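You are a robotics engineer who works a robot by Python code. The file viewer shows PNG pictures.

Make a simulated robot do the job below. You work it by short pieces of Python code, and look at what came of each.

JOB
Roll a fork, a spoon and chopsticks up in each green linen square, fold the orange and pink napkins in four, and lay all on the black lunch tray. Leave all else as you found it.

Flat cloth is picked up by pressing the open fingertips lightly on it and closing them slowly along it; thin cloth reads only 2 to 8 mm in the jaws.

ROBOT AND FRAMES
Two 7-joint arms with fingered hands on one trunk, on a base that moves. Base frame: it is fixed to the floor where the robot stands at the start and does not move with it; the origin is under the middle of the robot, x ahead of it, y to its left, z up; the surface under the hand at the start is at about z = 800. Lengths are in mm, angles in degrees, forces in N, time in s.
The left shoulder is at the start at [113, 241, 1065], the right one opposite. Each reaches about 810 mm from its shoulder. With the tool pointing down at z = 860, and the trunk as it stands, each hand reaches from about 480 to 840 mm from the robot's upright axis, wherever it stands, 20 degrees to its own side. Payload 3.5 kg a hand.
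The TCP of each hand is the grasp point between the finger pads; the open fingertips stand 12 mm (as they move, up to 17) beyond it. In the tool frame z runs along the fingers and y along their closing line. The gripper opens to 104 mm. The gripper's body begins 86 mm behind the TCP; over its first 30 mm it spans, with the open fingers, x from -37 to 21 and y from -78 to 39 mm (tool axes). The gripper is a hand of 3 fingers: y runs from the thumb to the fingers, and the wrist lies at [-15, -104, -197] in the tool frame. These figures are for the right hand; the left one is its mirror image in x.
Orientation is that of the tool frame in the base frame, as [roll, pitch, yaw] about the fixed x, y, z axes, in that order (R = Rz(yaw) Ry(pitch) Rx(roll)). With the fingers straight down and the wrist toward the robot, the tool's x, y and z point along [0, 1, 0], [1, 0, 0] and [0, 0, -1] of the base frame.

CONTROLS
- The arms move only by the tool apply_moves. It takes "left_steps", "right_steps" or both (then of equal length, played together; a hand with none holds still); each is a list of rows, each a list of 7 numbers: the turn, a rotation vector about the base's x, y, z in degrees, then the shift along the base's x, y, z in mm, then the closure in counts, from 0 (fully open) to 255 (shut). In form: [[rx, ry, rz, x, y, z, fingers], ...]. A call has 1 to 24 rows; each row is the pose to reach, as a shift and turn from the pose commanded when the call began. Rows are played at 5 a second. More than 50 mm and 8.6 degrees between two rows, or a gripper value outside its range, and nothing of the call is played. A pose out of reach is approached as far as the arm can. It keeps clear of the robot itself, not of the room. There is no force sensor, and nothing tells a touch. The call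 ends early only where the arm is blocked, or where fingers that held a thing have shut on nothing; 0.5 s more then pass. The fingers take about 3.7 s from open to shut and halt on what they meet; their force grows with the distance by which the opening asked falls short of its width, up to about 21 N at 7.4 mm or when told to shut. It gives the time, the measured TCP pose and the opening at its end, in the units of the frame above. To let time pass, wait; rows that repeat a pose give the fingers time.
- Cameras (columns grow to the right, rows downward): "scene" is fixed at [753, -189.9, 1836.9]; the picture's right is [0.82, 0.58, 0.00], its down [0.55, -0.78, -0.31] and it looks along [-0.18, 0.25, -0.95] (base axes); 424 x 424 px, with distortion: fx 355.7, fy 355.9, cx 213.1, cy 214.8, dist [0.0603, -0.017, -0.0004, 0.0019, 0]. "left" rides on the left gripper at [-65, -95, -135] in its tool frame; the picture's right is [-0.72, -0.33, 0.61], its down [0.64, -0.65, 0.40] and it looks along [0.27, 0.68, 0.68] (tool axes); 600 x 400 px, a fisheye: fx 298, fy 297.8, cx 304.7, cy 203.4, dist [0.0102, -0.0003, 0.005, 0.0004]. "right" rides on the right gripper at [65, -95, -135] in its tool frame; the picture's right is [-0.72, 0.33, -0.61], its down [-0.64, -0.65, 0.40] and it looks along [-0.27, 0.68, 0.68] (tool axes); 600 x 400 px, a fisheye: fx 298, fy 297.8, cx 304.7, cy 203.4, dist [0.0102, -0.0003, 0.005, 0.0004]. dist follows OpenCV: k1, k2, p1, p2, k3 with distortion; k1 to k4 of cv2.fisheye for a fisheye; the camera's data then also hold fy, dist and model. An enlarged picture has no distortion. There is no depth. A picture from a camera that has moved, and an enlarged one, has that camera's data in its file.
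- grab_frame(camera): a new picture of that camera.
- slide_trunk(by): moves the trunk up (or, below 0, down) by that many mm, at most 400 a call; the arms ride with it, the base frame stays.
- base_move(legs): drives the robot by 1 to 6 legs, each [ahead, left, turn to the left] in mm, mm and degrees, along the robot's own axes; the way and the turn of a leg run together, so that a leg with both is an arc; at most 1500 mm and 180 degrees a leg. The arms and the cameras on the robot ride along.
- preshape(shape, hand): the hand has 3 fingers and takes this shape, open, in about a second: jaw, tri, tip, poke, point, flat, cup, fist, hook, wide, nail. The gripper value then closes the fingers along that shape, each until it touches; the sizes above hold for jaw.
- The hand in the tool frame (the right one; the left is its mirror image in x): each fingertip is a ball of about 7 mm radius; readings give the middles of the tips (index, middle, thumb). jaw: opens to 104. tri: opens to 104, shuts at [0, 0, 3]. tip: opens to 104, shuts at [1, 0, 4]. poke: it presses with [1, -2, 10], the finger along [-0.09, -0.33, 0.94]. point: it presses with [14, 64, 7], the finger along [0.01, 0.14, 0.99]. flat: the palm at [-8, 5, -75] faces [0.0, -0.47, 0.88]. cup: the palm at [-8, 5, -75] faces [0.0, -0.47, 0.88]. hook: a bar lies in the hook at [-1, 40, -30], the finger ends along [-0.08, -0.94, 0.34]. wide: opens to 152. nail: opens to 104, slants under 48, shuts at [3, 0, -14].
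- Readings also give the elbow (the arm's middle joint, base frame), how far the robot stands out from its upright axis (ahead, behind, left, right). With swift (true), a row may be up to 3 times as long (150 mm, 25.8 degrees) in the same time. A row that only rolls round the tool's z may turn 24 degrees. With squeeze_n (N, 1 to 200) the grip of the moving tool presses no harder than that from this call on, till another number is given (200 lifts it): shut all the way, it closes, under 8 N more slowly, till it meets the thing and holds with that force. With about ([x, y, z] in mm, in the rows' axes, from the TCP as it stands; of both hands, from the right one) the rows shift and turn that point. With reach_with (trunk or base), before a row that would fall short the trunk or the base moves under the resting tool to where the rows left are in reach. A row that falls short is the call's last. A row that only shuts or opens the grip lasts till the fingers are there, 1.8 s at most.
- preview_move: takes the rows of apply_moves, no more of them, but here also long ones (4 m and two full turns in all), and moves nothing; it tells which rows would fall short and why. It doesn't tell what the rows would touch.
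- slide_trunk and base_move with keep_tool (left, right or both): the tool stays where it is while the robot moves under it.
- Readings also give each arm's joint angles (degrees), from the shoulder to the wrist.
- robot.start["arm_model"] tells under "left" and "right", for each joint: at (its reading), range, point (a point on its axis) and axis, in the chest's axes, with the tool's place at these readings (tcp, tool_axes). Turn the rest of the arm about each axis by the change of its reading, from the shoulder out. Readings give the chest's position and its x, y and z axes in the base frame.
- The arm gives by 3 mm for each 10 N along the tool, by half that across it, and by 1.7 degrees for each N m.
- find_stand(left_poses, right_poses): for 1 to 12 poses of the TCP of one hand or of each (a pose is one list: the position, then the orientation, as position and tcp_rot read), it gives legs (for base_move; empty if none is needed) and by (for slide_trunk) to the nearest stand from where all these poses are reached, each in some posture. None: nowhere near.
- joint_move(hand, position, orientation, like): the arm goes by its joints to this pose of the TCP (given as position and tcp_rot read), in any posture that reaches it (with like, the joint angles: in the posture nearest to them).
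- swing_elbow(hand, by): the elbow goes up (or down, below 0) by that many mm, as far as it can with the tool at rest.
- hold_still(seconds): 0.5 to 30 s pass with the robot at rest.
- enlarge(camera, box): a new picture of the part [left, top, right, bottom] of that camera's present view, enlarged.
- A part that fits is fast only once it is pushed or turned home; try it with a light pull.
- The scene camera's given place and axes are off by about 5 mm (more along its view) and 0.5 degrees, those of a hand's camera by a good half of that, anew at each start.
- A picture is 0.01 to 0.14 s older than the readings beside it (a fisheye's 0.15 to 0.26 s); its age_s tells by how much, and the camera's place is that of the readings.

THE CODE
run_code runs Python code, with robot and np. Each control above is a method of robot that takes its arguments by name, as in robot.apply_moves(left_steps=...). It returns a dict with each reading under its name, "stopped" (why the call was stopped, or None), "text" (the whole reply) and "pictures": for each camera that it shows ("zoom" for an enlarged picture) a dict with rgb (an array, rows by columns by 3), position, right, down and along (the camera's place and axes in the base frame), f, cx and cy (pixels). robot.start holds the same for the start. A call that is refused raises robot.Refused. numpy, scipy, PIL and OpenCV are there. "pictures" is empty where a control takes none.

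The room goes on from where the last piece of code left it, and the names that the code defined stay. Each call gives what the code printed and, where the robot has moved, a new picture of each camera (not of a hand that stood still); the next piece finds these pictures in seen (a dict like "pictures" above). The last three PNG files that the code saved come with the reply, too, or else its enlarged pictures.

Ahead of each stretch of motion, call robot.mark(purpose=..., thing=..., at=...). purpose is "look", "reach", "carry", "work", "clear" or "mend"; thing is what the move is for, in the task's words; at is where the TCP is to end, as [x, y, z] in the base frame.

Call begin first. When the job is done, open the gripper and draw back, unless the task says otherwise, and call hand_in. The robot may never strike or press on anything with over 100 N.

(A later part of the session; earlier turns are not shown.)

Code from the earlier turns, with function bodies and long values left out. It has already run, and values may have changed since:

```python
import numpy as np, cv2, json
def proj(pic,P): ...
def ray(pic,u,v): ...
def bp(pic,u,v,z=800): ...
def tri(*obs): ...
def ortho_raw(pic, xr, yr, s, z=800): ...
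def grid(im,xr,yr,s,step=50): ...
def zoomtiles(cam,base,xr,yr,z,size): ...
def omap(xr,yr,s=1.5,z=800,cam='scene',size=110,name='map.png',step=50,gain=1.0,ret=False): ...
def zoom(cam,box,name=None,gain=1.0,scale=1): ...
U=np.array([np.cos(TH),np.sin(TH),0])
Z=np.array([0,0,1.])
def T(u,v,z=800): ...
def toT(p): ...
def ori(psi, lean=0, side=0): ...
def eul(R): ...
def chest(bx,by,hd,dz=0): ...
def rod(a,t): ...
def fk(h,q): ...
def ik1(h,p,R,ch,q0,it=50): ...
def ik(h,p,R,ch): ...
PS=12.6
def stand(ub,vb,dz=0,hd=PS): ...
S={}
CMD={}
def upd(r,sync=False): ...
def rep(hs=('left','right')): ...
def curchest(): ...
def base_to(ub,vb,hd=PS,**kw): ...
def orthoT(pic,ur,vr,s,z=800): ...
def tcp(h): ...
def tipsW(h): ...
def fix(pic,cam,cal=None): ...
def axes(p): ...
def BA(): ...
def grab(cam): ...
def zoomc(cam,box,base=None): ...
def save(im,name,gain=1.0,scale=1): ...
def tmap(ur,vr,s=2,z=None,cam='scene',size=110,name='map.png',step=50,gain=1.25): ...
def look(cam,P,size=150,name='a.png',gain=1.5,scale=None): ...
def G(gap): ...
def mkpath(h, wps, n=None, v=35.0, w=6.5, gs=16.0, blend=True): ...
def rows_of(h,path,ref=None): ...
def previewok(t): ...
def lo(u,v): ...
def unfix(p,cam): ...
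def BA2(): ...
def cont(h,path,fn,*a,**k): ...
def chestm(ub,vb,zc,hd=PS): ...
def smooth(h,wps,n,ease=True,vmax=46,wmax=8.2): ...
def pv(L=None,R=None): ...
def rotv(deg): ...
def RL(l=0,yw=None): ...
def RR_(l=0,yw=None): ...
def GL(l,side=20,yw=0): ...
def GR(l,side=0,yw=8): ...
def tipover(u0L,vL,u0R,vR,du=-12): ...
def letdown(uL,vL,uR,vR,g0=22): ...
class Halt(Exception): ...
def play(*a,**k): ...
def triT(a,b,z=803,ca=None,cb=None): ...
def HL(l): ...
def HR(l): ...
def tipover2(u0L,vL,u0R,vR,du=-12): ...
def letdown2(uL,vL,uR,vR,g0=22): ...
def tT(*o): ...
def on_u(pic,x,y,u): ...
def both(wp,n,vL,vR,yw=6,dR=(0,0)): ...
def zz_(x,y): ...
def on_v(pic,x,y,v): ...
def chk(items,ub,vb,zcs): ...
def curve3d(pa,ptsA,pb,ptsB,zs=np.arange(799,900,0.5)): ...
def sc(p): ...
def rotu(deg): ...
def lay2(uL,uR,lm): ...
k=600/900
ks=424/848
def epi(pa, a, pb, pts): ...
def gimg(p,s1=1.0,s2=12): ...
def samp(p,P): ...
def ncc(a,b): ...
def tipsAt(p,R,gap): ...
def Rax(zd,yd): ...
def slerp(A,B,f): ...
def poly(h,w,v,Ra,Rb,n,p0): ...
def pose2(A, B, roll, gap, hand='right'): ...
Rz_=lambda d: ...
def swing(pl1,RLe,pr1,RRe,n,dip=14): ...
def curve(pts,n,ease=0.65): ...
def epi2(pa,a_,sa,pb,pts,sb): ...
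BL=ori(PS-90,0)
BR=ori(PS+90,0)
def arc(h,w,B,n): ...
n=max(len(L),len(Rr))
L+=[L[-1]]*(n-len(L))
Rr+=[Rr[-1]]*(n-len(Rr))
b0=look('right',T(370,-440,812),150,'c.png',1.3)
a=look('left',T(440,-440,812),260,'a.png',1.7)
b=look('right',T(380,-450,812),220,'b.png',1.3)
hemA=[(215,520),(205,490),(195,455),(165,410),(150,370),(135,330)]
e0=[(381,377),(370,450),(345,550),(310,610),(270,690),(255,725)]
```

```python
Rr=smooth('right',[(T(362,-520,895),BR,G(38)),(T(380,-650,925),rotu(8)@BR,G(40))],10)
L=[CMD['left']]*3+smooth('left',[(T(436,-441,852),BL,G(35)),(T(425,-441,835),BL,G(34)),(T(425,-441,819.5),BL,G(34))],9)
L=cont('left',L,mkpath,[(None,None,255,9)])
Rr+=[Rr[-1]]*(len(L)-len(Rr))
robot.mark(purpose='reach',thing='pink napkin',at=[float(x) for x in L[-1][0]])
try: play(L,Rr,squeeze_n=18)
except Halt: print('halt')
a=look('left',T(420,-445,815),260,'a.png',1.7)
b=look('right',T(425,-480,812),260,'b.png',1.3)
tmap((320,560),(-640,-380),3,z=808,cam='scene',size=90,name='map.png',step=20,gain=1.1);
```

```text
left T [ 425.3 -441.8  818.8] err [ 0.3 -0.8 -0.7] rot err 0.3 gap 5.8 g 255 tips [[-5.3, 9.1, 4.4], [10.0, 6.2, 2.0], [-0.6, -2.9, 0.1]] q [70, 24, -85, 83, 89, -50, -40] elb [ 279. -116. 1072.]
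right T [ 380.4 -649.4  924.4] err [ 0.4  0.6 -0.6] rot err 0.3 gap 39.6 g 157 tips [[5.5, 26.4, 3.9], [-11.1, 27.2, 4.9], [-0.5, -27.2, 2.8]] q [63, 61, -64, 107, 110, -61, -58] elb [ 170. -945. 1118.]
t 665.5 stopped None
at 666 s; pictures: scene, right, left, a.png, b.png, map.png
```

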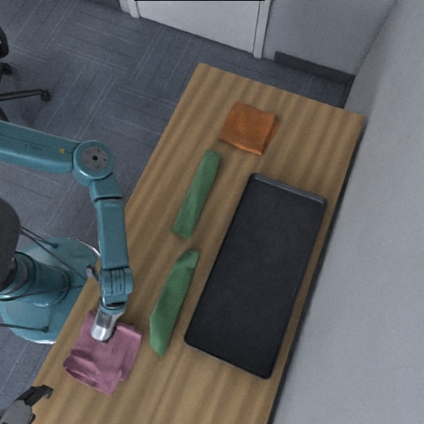

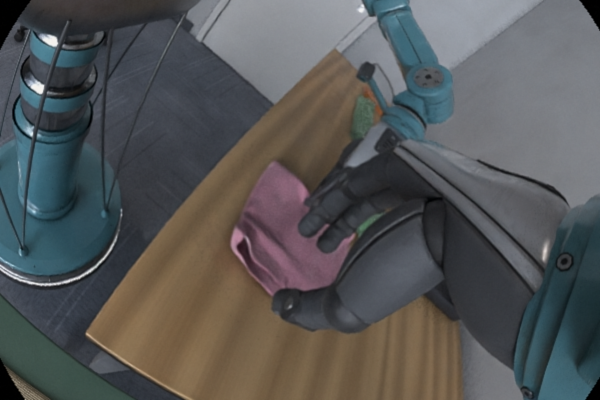

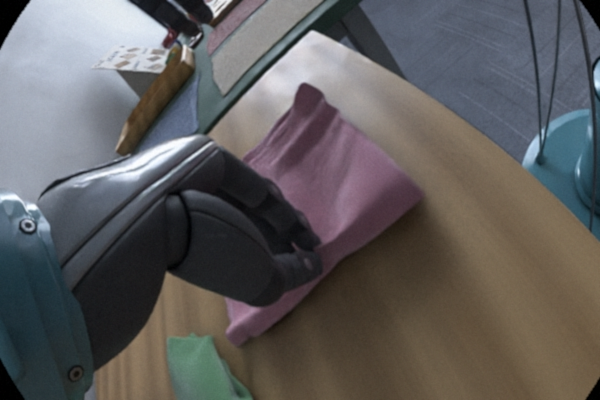

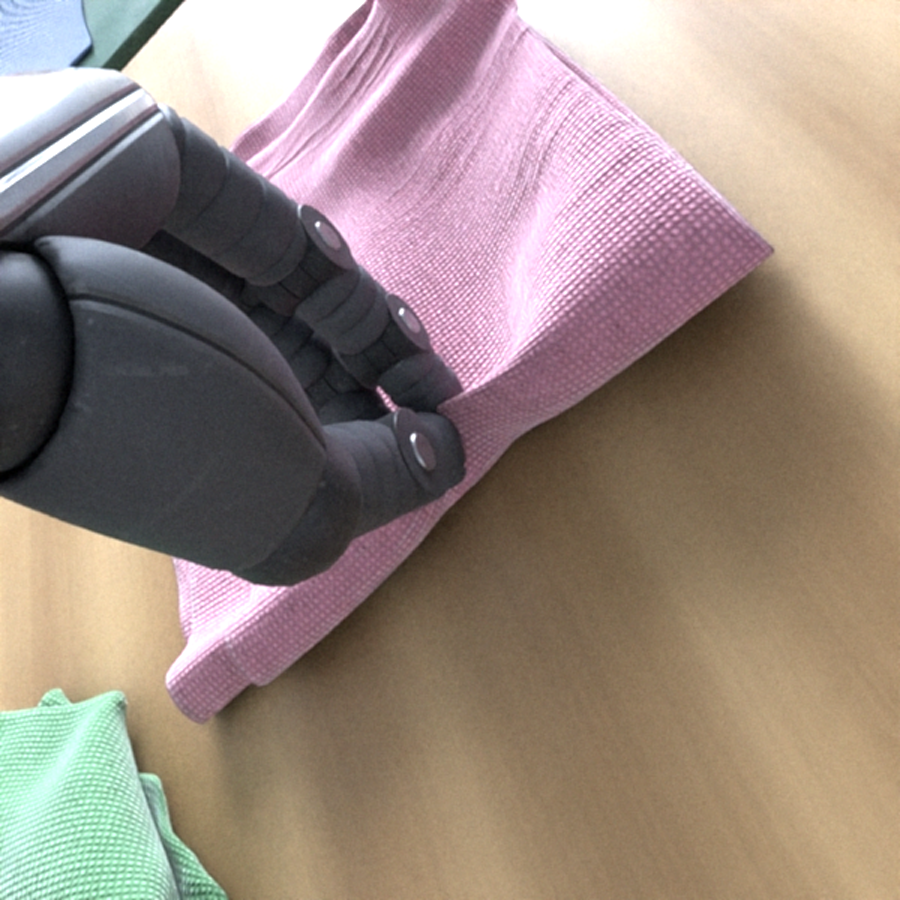

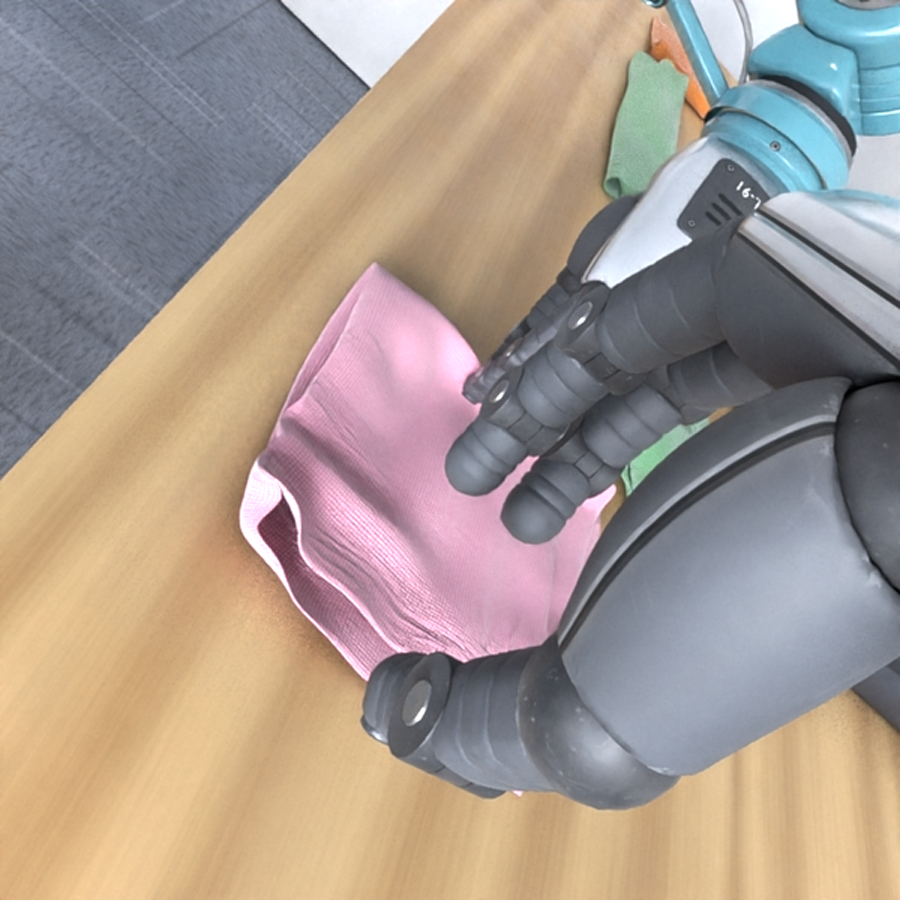

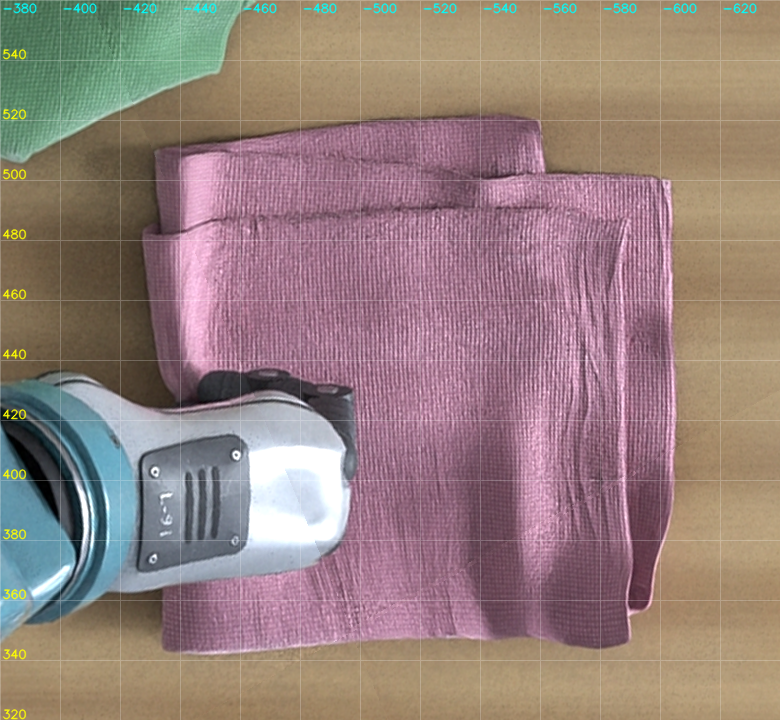

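```python
L=smooth('left',[(T(425,-446,850),BL,255),(T(425,-462,885),BL,255)],6)
robot.mark(purpose='carry',thing='pink napkin',at=[float(x) for x in T(765,-245,830)])
try: play(L,None)
except Halt: print('halt')
a=look('left',T(430,-462,845),330,'a.png',1.8)
b=look('right',T(425,-490,830),260,'b.png',1.3)
c=look('scene',T(450,-490,830),90,'c.png',1.2)
```

```text
left T [ 424.4 -462.8  883.8] err [-0.6 -0.8 -1.2] rot err 0.3 gap 5.8 g 255 tips [[-5.4, 9.2, 2.5], [11.0, 6.6, 1.8], [-0.6, -2.9, 0.1]] q [76, 23, -82, 88, 89, -56, -32] elb [ 294. -121. 1100.]
t 667.1 stopped None
at 667 s; pictures: scene, left, a.png, b.png, c.png
```

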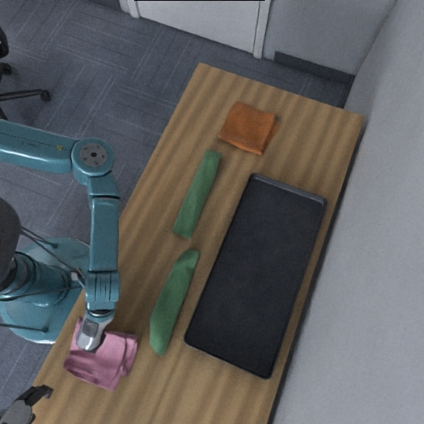

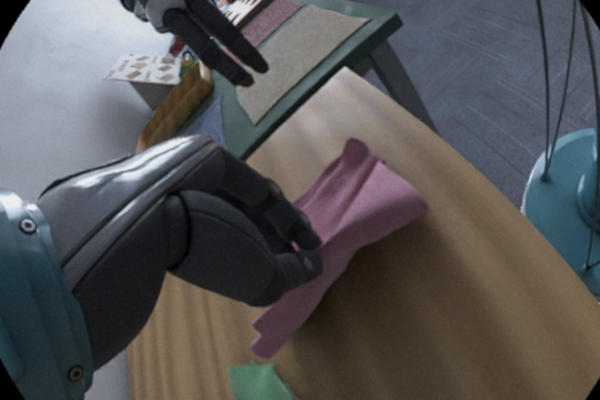

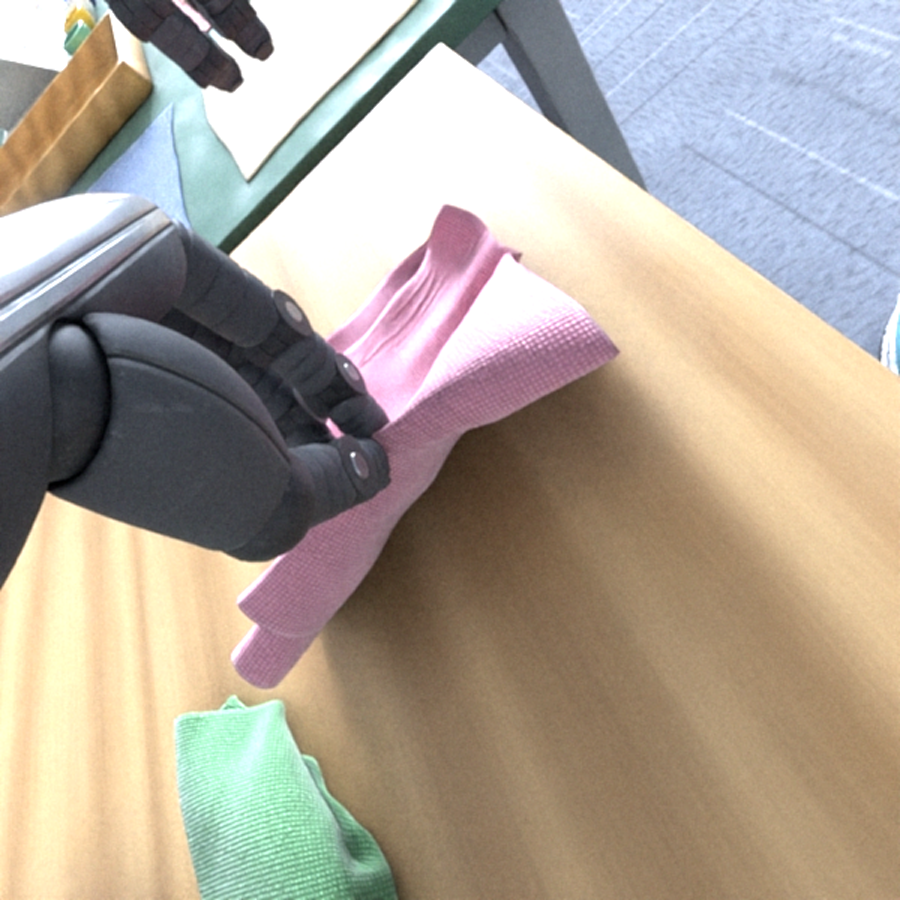

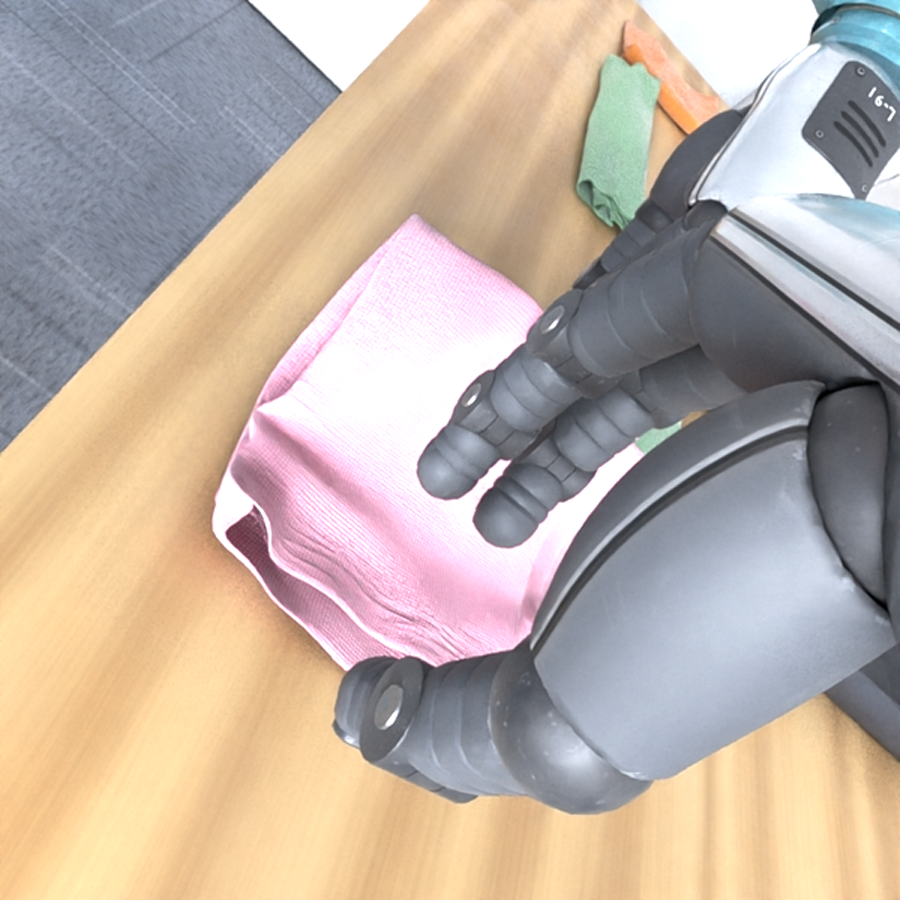

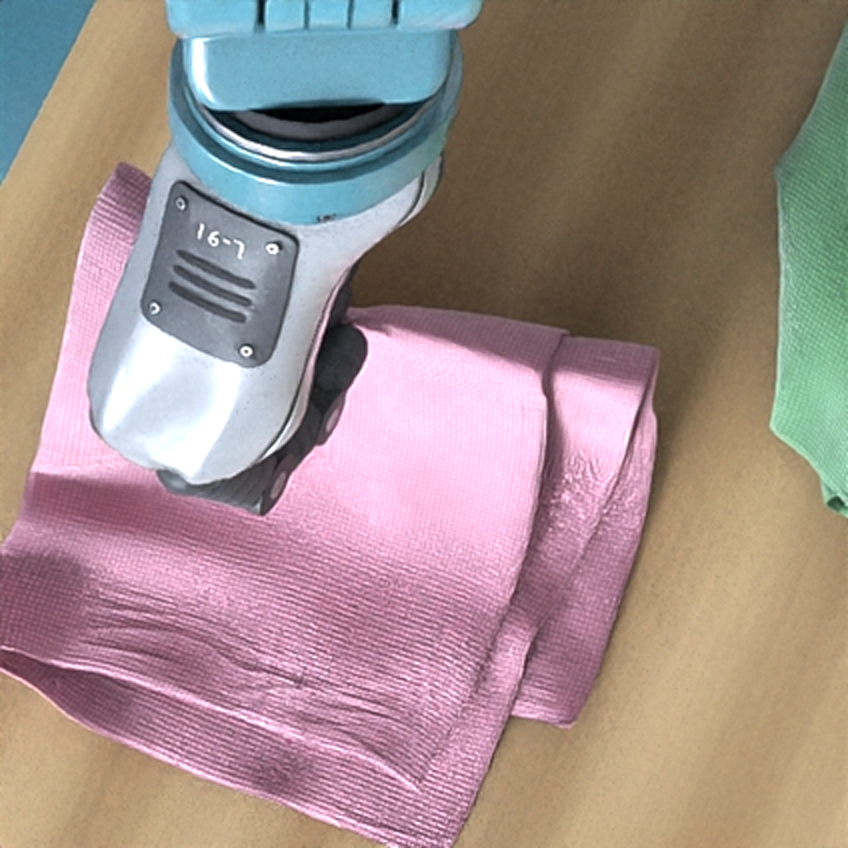

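```python
print(tT((a,238*k,603*k),(c,548*ks,378*ks)),tT((a,232*k,660*k),(c,640*ks,405*ks)),tT((a,620*k,352*k),(c,120*ks,163*ks)))
L=smooth('left',[(T(425,-482,935),BL,255)],4)
try: play(L,None)
except Halt: print('halt')
a=look('left',T(440,-485,885),330,'a.png',1.8)
b=look('right',T(425,-500,870),300,'b.png',1.2)
c=look('scene',T(450,-490,860),90,'c.png',1.2)
```

```text
(array([ 486.5, -454.5,  874.9]), [3.2, 3.2]) (array([ 510. , -451. ,  857.5]), [5.1, 5.1]) (array([ 347.6, -451.9,  861.4]), [3.7, 3.7])
left T [ 424.4 -482.3  933.8] err [-0.6 -0.3 -1.2] rot err 0.3 gap 5.8 g 255 tips [[-5.4, 9.2, 2.5], [11.0, 6.6, 1.8], [-0.6, -2.9, 0.1]] q [82, 20, -82, 89, 91, -59, -27] elb [ 307. -132. 1126.]
t 668.6 stopped None
at 669 s; pictures: scene, left, a.png, b.png, c.png
```

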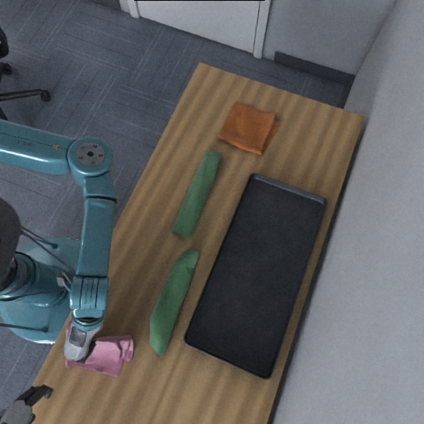

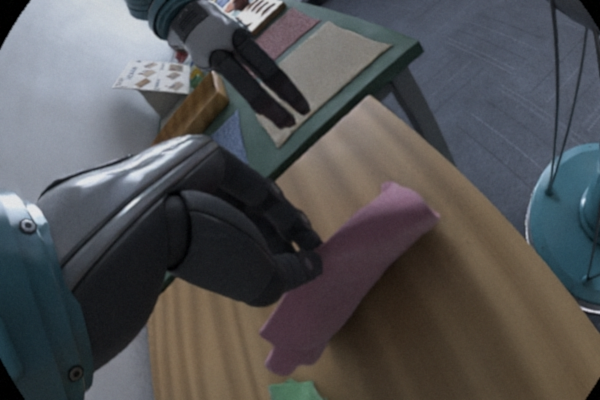

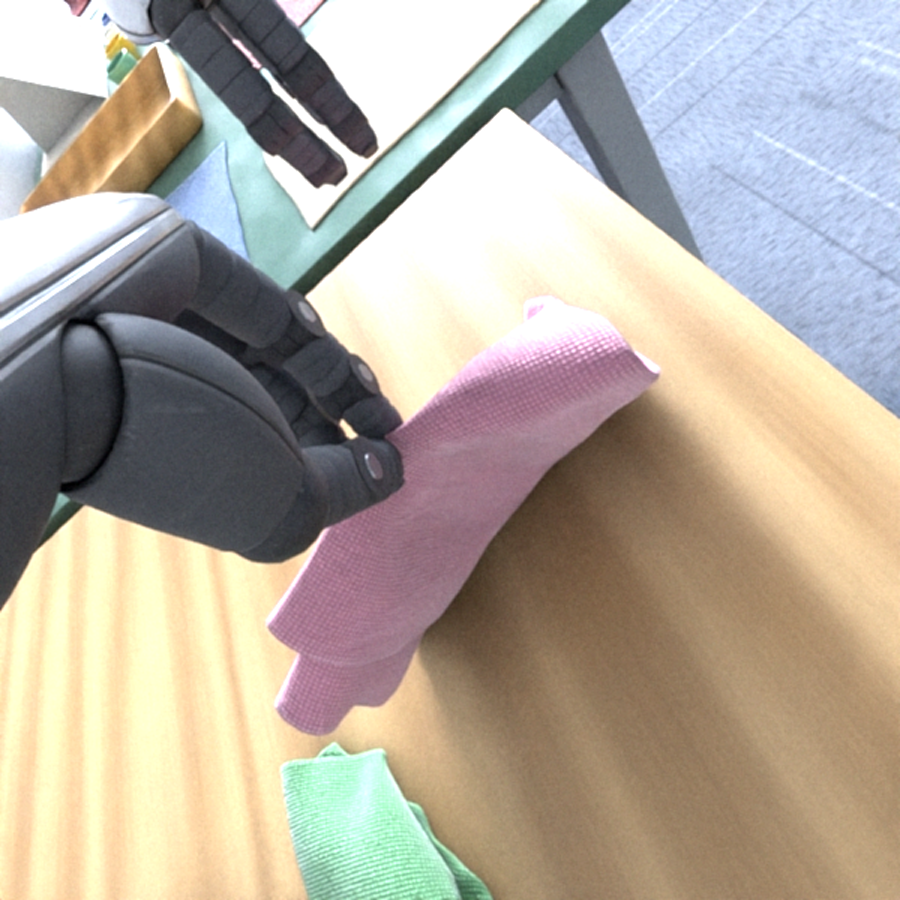

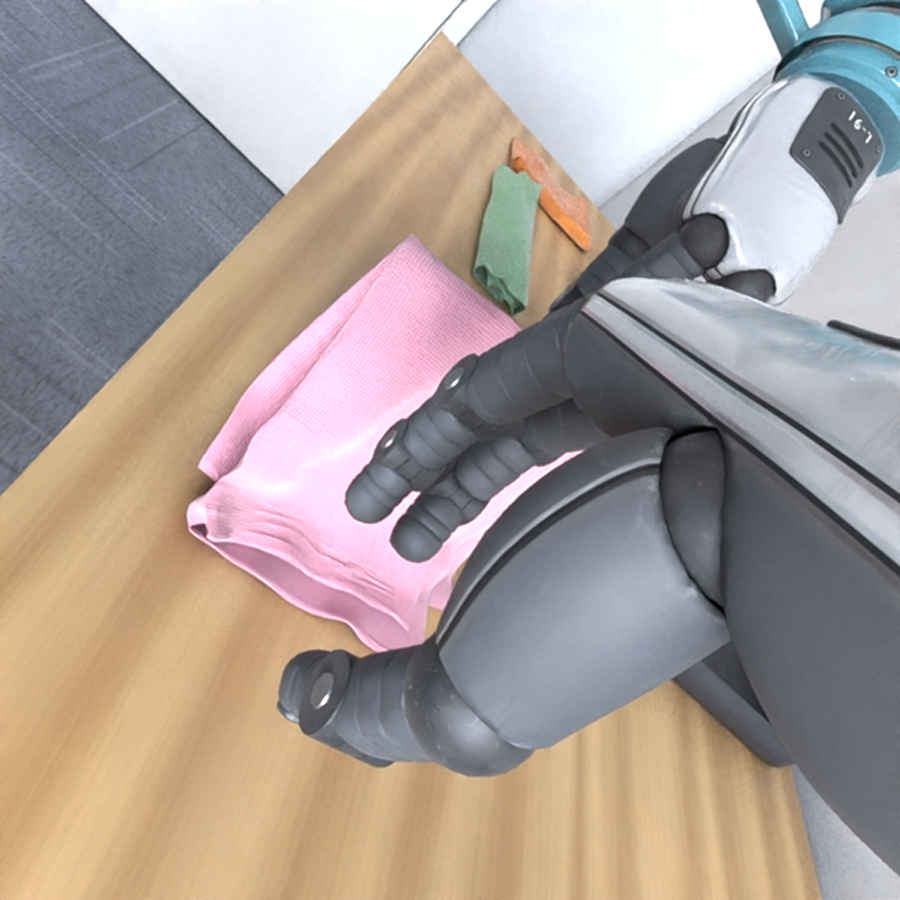

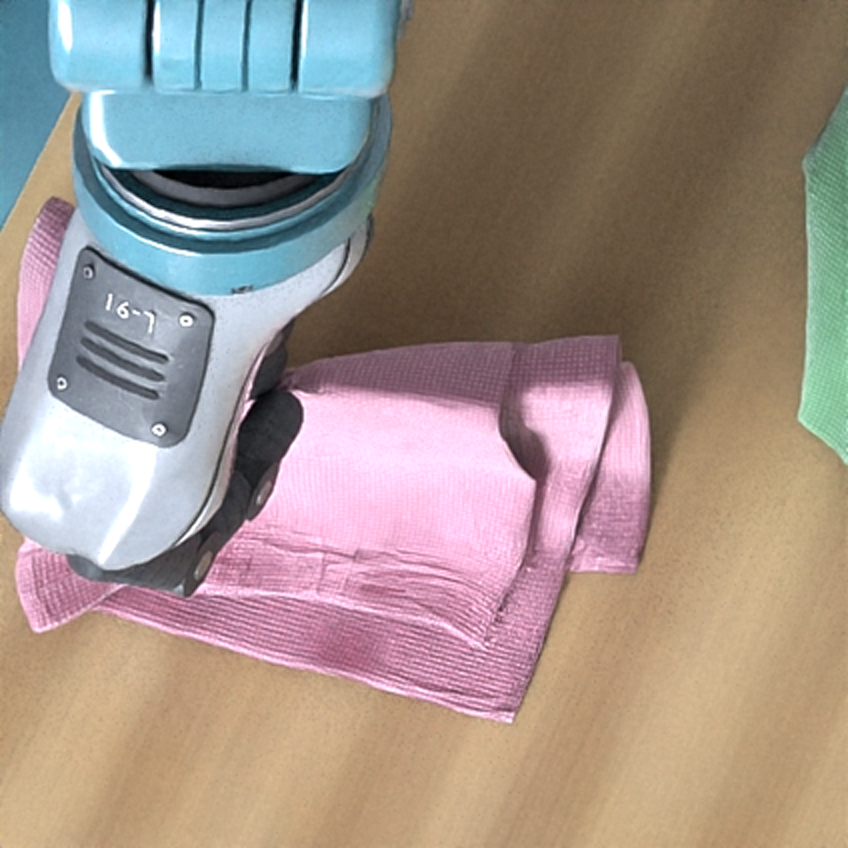

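```python
print('outer loop',tT((a,268*k,625*k),(c,500*ks,410*ks)))
print('inner loop',tT((a,276*k,707*k),(c,612*ks,410*ks)))
print('inner nose',tT((a,325*k,735*k),(c,618*ks,336*ks)))
print('near corner',tT((a,660*k,373*k),(b,413*k,236*k),(c,55*ks,198*ks)))
for nm,p in [('inner top corner',(512,720)),('outer top corner',(485,645)),('inner bottom corner',(638,570))]:
    print(nm,[np.round(toT(bp(c,p[0]*ks,p[1]*ks,z))[:2]).tolist() for z in (803,815)])
for nm,p in [('near bottom end',(200,467)),('near top end',(190,520)),('inner top corner',(420,650)),('inner bot corner',(442,608))]:
    print(nm,[np.round(toT(bp(b,p[0]*k,p[1]*k,z))[:2]).tolist() for z in (803,815,830)])
b2=look('right',T(400,-540,820),150,'b.png',1.0)
```

```text
outer loop (array([ 483.3, -465.7,  923.3]), [3.3, 3.3])
inner loop (array([ 506. , -454.6,  902. ]), [5.6, 5.6])
inner nose (array([ 496.6, -440.1,  893.5]), [3.7, 3.7])
near corner (array([ 352. , -461.2,  922.7]), [6.6, 4.4, 6.3])
inner top corner [[495.0, -557.0], [498.0, -554.0]]
outer top corner [[479.0, -542.0], [482.0, -540.0]]
inner bottom corner [[511.0, -507.0], [513.0, -506.0]]
near bottom end [[355.0, -535.0], [353.0, -546.0], [350.0, -561.0]]
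near top end [[364.0, -563.0], [361.0, -573.0], [358.0, -585.0]]
inner top corner [[500.0, -539.0], [491.0, -550.0], [479.0, -564.0]]
inner bot corner [[509.0, -504.0], [499.0, -517.0], [487.0, -533.0]]
at 669 s; pictures: b.png
```

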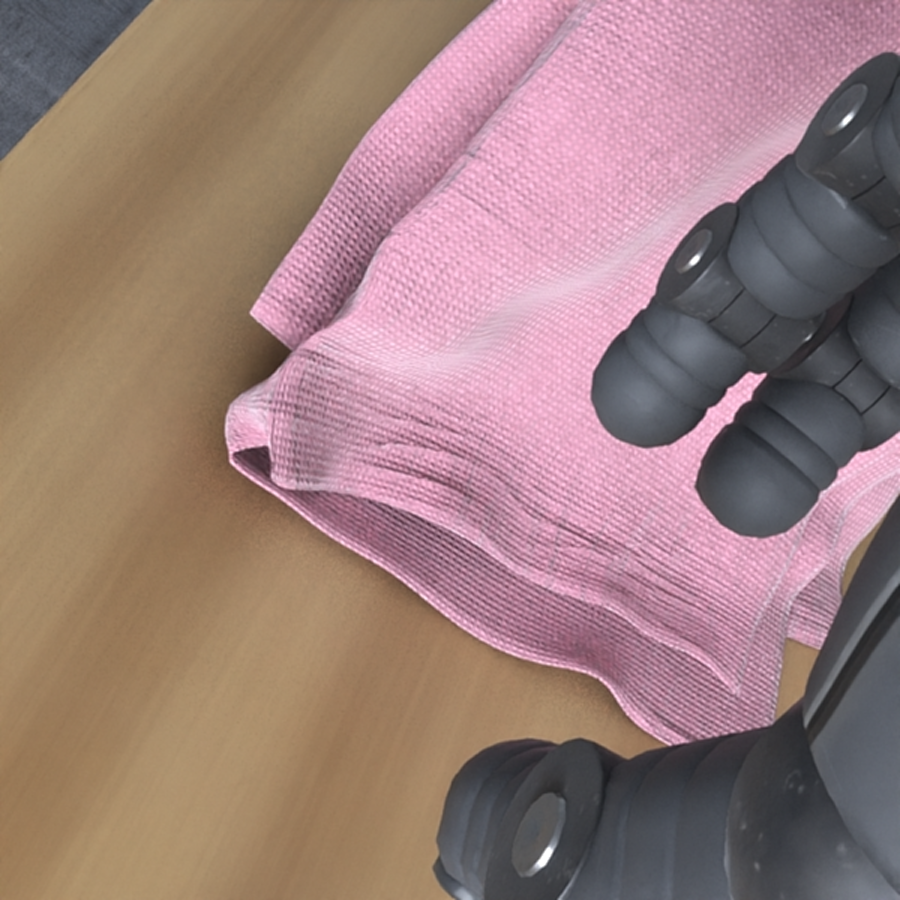

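```python
L=smooth('left',[(T(425,-488,1010),BL,255)],6)
try: play(L,None)
except Halt: print('halt')
a=look('left',T(440,-480,950),330,'a.png',1.8)
b=look('right',T(425,-490,900),330,'b.png',1.1)
c=look('scene',T(450,-480,920),90,'c.png',1.2)
```

```text
left T [ 424.8 -488.4 1008.6] err [-0.2 -0.4 -1.4] rot err 0.3 gap 5.8 g 255 tips [[-5.4, 9.2, 2.5], [11.0, 6.6, 1.8], [-0.6, -2.9, 0.1]] q [88, 19, -77, 90, 95, -66, -22] elb [ 315. -138. 1162.]
t 670.6 stopped None
at 673 s; pictures: scene, left, a.png, b.png, c.png
```

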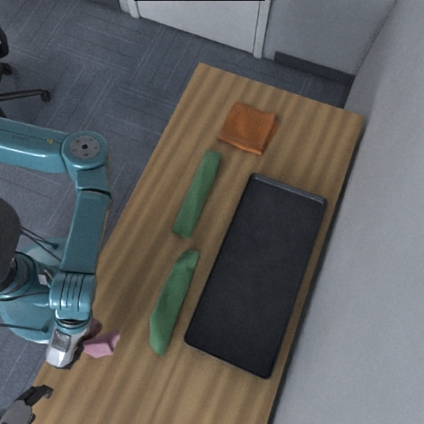

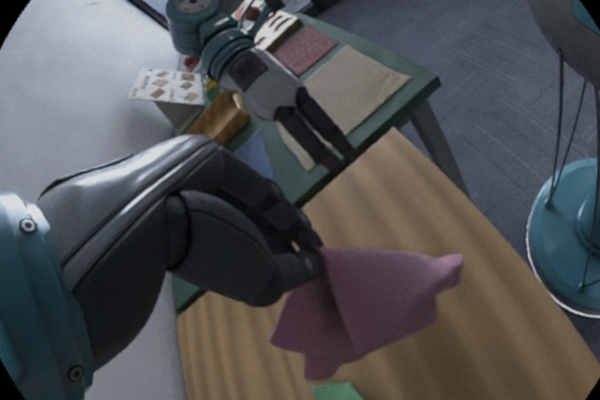

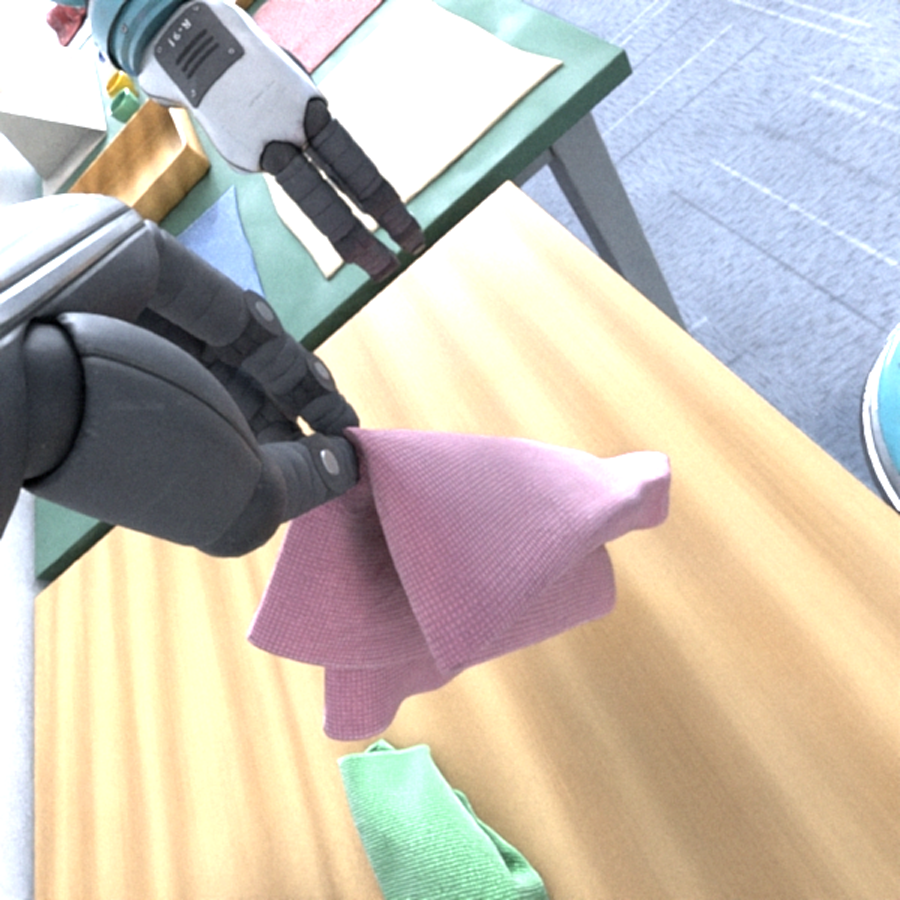

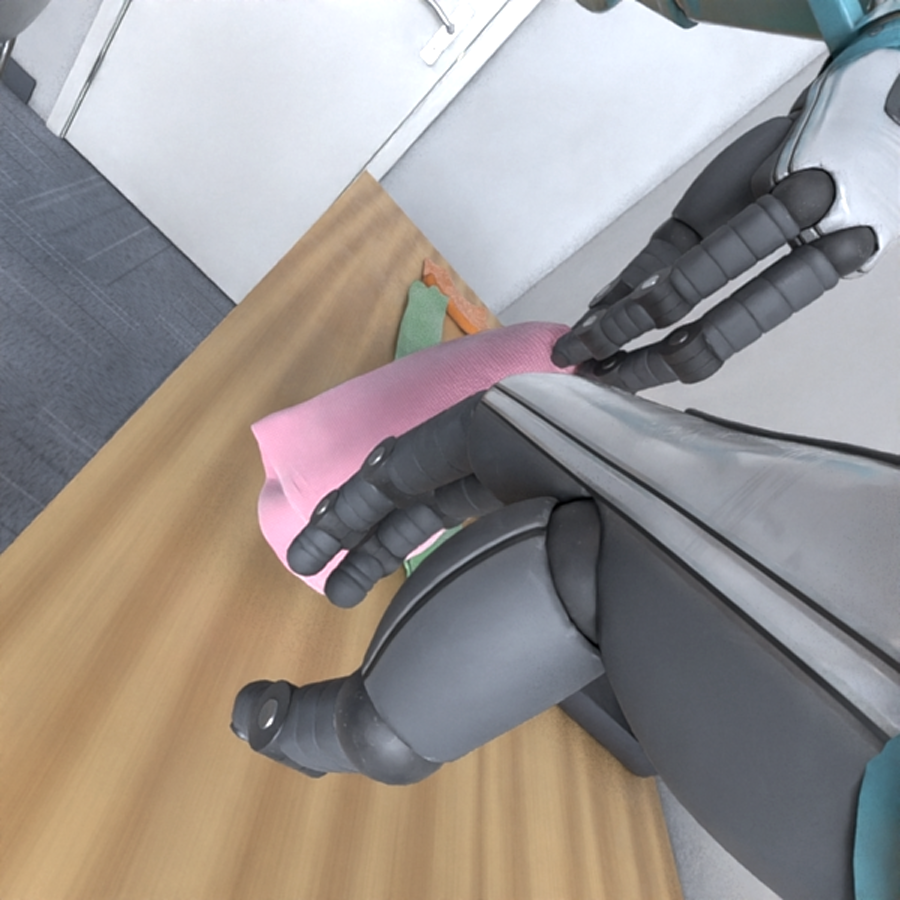

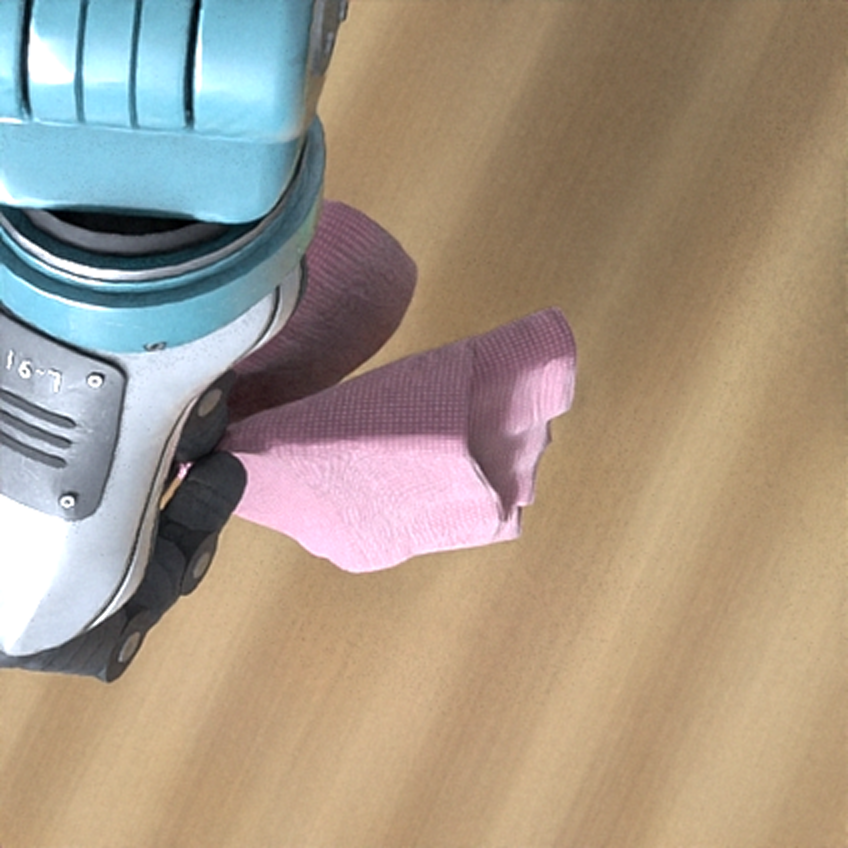

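```python
def sph(pic,px,C,r,s=k):
    o,d=ray(pic,px[0]*s,px[1]*s); d=d/np.linalg.norm(d); w=o-C; bq=w@d; disc=bq*bq-(w@w-r*r)
    if disc<0: return 'miss',np.round(np.sqrt(w@w-bq*bq),1),np.round(toT(o-bq*d))
    return [np.round(toT(o+d*(-bq+sg*np.sqrt(disc)))).tolist() for sg in(-1,1)]
Cp=T(425,-489,1006)
print('cam',np.round(toT(a['position'])))
for r_ in (70,78,85): print(r_,sph(a,(440,675),Cp,r_))
print('outer far',sph(a,(248,638),Cp,65), sph(c,(465,440),Cp,65,ks))
for p in [(415,270),(390,230),(340,205)]: print(p,tT((a,440*k,675*k),(c,p[0]*ks,p[1]*ks)))
print('near bottom end',tT((a,668*k,457*k),(b,252*k,426*k)))
a2=look('left',T(420,-450,930),200,'a.png',2.0)
save(grab('right')['rgb'],'r.png',1.2,1.5)
```

```text
cam [ 359. -390. 1142.]
70 [[417.0, -420.0, 1015.0], [438.0, -431.0, 969.0]]
78 [[410.0, -416.0, 1030.0], [445.0, -435.0, 954.0]]
85 [[405.0, -414.0, 1041.0], [450.0, -437.0, 944.0]]
outer far [[441.0, -438.0, 1043.0], [483.0, -462.0, 992.0]] [[484.0, -465.0, 1018.0], [470.0, -473.0, 962.0]]
(415, 270) (array([ 441. , -437.3,  962.6]), [4.7, 4.7])
(390, 230) (array([ 434.6, -431.8,  977. ]), [2.7, 2.7])
(340, 205) (array([ 426.2, -428.6,  994.9]), [3.7, 3.7])
near bottom end (array([ 351.6, -482.5,  857.5]), [1.8, 1.8])
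at 673 s; pictures: a.png, r.png
```

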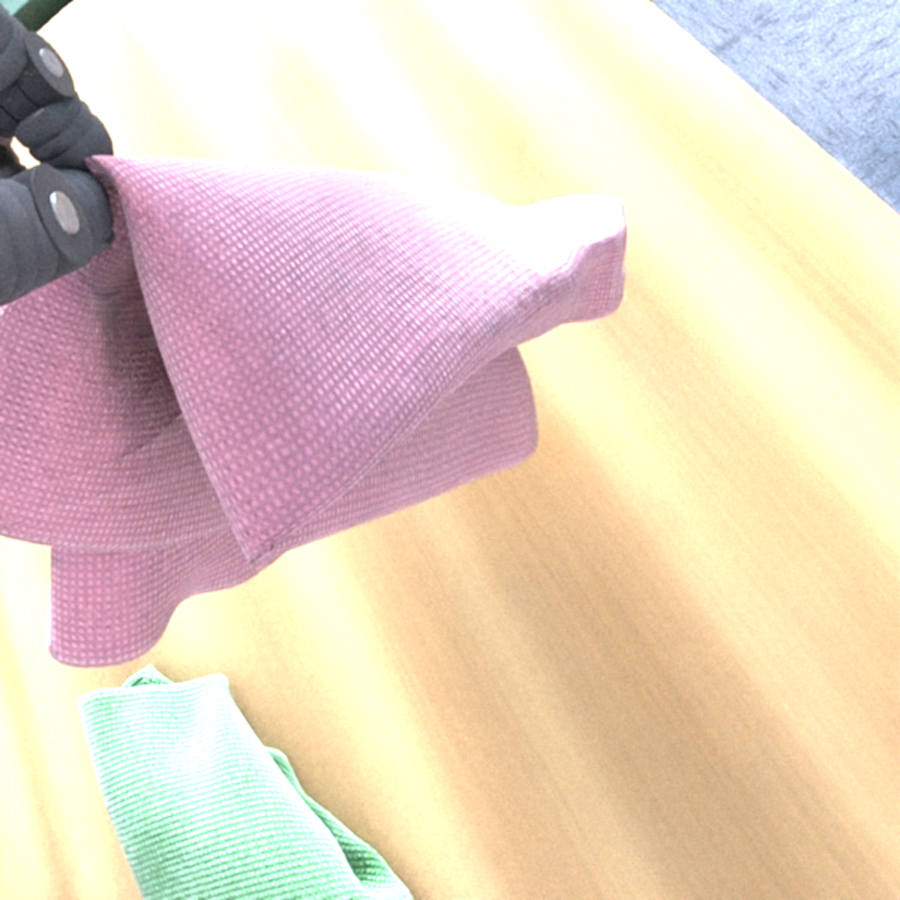

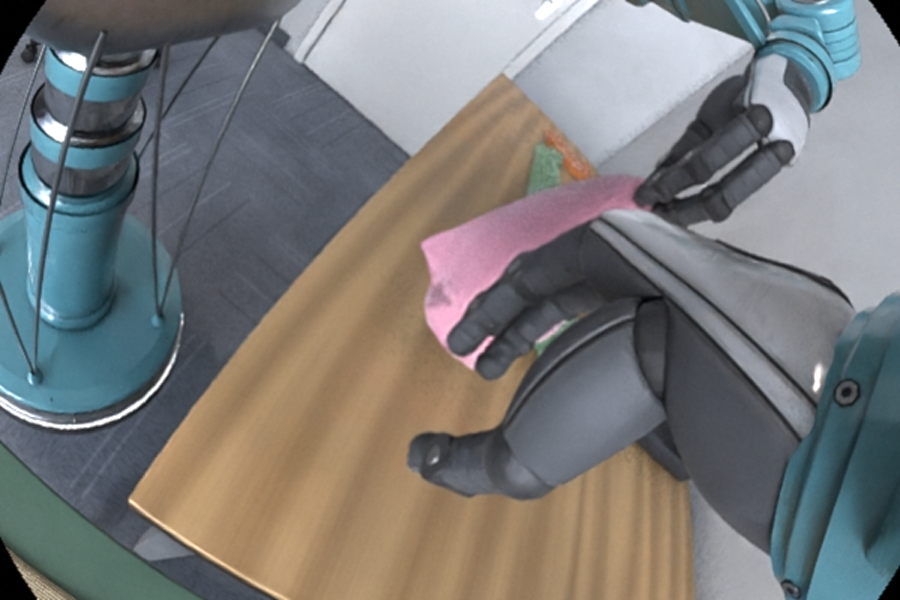

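```python
items=[('left',T(620,-323,1025),RL(-20,0)),('left',T(700,-323,965),RL(-10,0)),('left',T(780,-323,890),RL(-3,0)),('left',T(845,-323,828),RL(0,0)),('left',T(845,-323,828),RL(-10,0))]
for ub in (90,110):
    print(ub); chk(items,ub,-400,[1207,1170,1140,1110])
print('now'); chk([('left',T(470,-377,1028),RL(-15,0)),('right',T(440,-600,980),RR_(-15,15))],-40,-454,[1207,1140])
print('roll2'); chk([('left',T(545,-185,810),RL(-1.5,5)),('right',T(558,-443,810),RR_(-1.5,5)),('left',T(700,-125,910),RL(-1.5,5)),('right',T(700,-383,910),RR_(-1.5,5))],100,-300,[1207,1170,1140])
```

```text
90
1207 l:e0/m22j4 l:e0/m38j6 l:e0/m32j2 l:e47/m5j4 l:e22/m5j4
1170 l:e0/m19j4 l:e0/m35j6 l:e0/m36j2 l:e26/m19j2 l:e0/m19j2
1140 l:e0/m18j4 l:e0/m34j6 l:e0/m38j2 l:e7/m12j4 l:e0/m26j2
1110 l:e0/m17j4 l:e0/m34j6 l:e0/m40j2 l:e0/m22j2 l:e0/m31j2
110
1207 l:e0/m18j4 l:e0/m36j6 l:e0/m36j2 l:e26/m7j4 l:e1/m9j4
1170 l:e0/m15j4 l:e0/m34j6 l:e0/m39j2 l:e3/m9j4 l:e0/m27j2
1140 l:e0/m14j4 l:e0/m33j6 l:e0/m41j2 l:e0/m24j2 l:e0/m31j2
1110 l:e0/m13j4 l:e0/m32j6 l:e0/m40j6 l:e0/m29j2 l:e0/m34j2
now
1207 l:e0/m20j4 r:e0/m9j4
1140 l:e0/m17j4 r:e0/m3j4
roll2
1207 l:e0/m26j4 r:e0/m27j4 l:e0/m47j6 r:e0/m43j6
1170 l:e0/m19j4 r:e0/m20j4 l:e0/m44j6 r:e0/m40j6
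1140 l:e0/m14j4 r:e0/m14j4 l:e0/m40j4 r:e0/m38j6
at 673 s; pictures: none, as the robot has not moved
```

```python
L=smooth('left',[(T(460,-430,1022),rotv(-6)@ori(PS-45,0),255),(T(480,-377,1028),RL(-15,0),255)],15)
Rr=smooth('right',[(T(420,-640,950),ori(PS+55,-4),G(50)),(T(470,-590,965),RR_(-12,25),G(58))],len(L))
n=max(len(L),len(Rr)); L+=[L[-1]]*(n-len(L)); Rr+=[Rr[-1]]*(n-len(Rr))
pv(L,Rr)
robot.mark(purpose='carry',thing='pink napkin',at=[float(x) for x in T(843,-323,828)])
try:
    play(L,Rr)
    base_to(110,-400)
    r=upd(robot.slide_trunk(by=-55,keep_tool='both'),True); print(r['stopped'],S['chest position'])
except Halt: print('halt')
rep()
pl=tcp('left')
a=look('left',pl-Z*70,380,'a.png',1.6)
b=look('right',pl-Z*100,330,'b.png',1.4)
c=look('scene',pl-Z*80,100,'c.png',1.2)
```

```text
every row is in reach
left T [ 479.9 -377.5 1026.7] err [-0.1 -0.5 -1.3] rot err 0.1 gap 5.4 g 255 tips [[-6.0, 8.8, 4.1], [11.0, 6.6, 1.8], [-0.6, -2.9, 0.1]] q [88, 30, -83, 120, 33, -93, 85] elb [ 297.  -85. 1162.]
right T [ 470.8 -590.1  963.5] err [ 0.8 -0.1 -1.5] rot err 0.5 gap 56.2 g 113 tips [[7.3, 35.6, 3.7], [-10.3, 35.2, 3.6], [0.8, -35.9, 2.8]] q [66, 48, -67, 123, 35, -69, 46] elb [ 221. -898. 1096.]
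t 677.0 stopped None
base [ 109.  -399.9] 12.5 stopped None
None [255.0, -351.7, 1148.4]
left T [ 630.3 -326.3 1027.5] err [0. 0. 0.] rot err 0.0 gap 5.4 g 255 tips [[-6.0, 8.8, 4.1], [11.0, 6.6, 1.8], [-0.6, -2.9, 0.1]] q [96, 29, -76, 123, 40, -100, 83] elb [ 469.  -36. 1132.]
right T [ 620.2 -539.2  964.8] err [0. 0. 0.] rot err 0.0 gap 56.2 g 113 tips [[7.3, 35.6, 3.7], [-10.3, 35.2, 3.6], [0.8, -35.9, 2.8]] q [74, 48, -62, 128, 43, -77, 46] elb [ 394. -848. 1062.]
t 680.9 stopped None
Traceback (most recent call last):
  File "code293", line 13, in <module>
    a=look('left',pl-Z*70,380,'a.png',1.6)
                  ~~^~~~~
ValueError: setting an array element with a sequence. The requested array has an inhomogeneous shape after 2 dimensions. The detected shape was (2, 3) + inhomogeneous part.
at 681 s; pictures: scene, right, left
```

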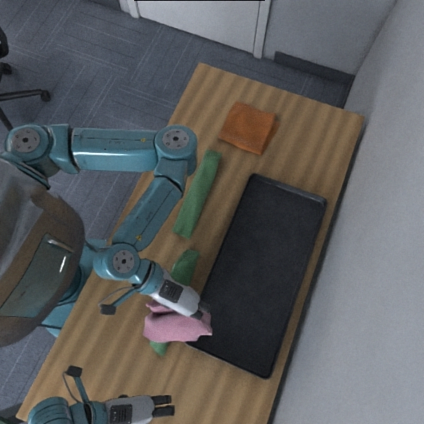

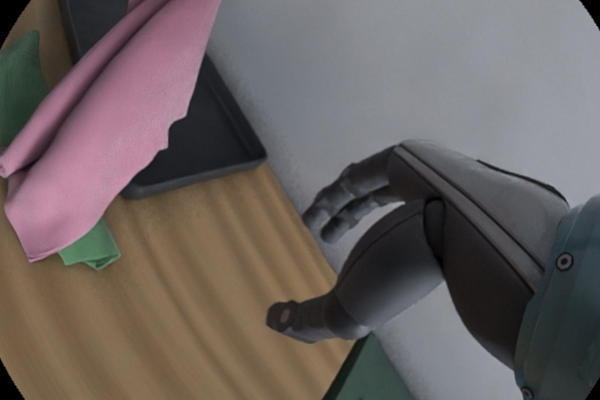

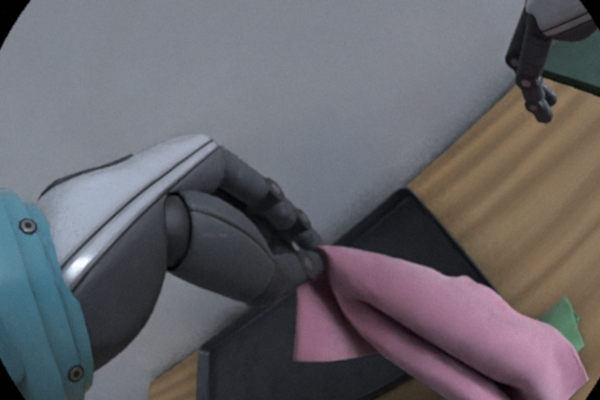

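```python
pl=CMD['left'][0]
a=look('left',pl-Z*70,400,'a.png',1.6)
b=look('right',pl-Z*100,330,'b.png',1.2)
c=look('scene',pl-Z*80-U*20,100,'c.png',1.1)
```

```text
at 682 s; pictures: a.png, b.png, c.png
```

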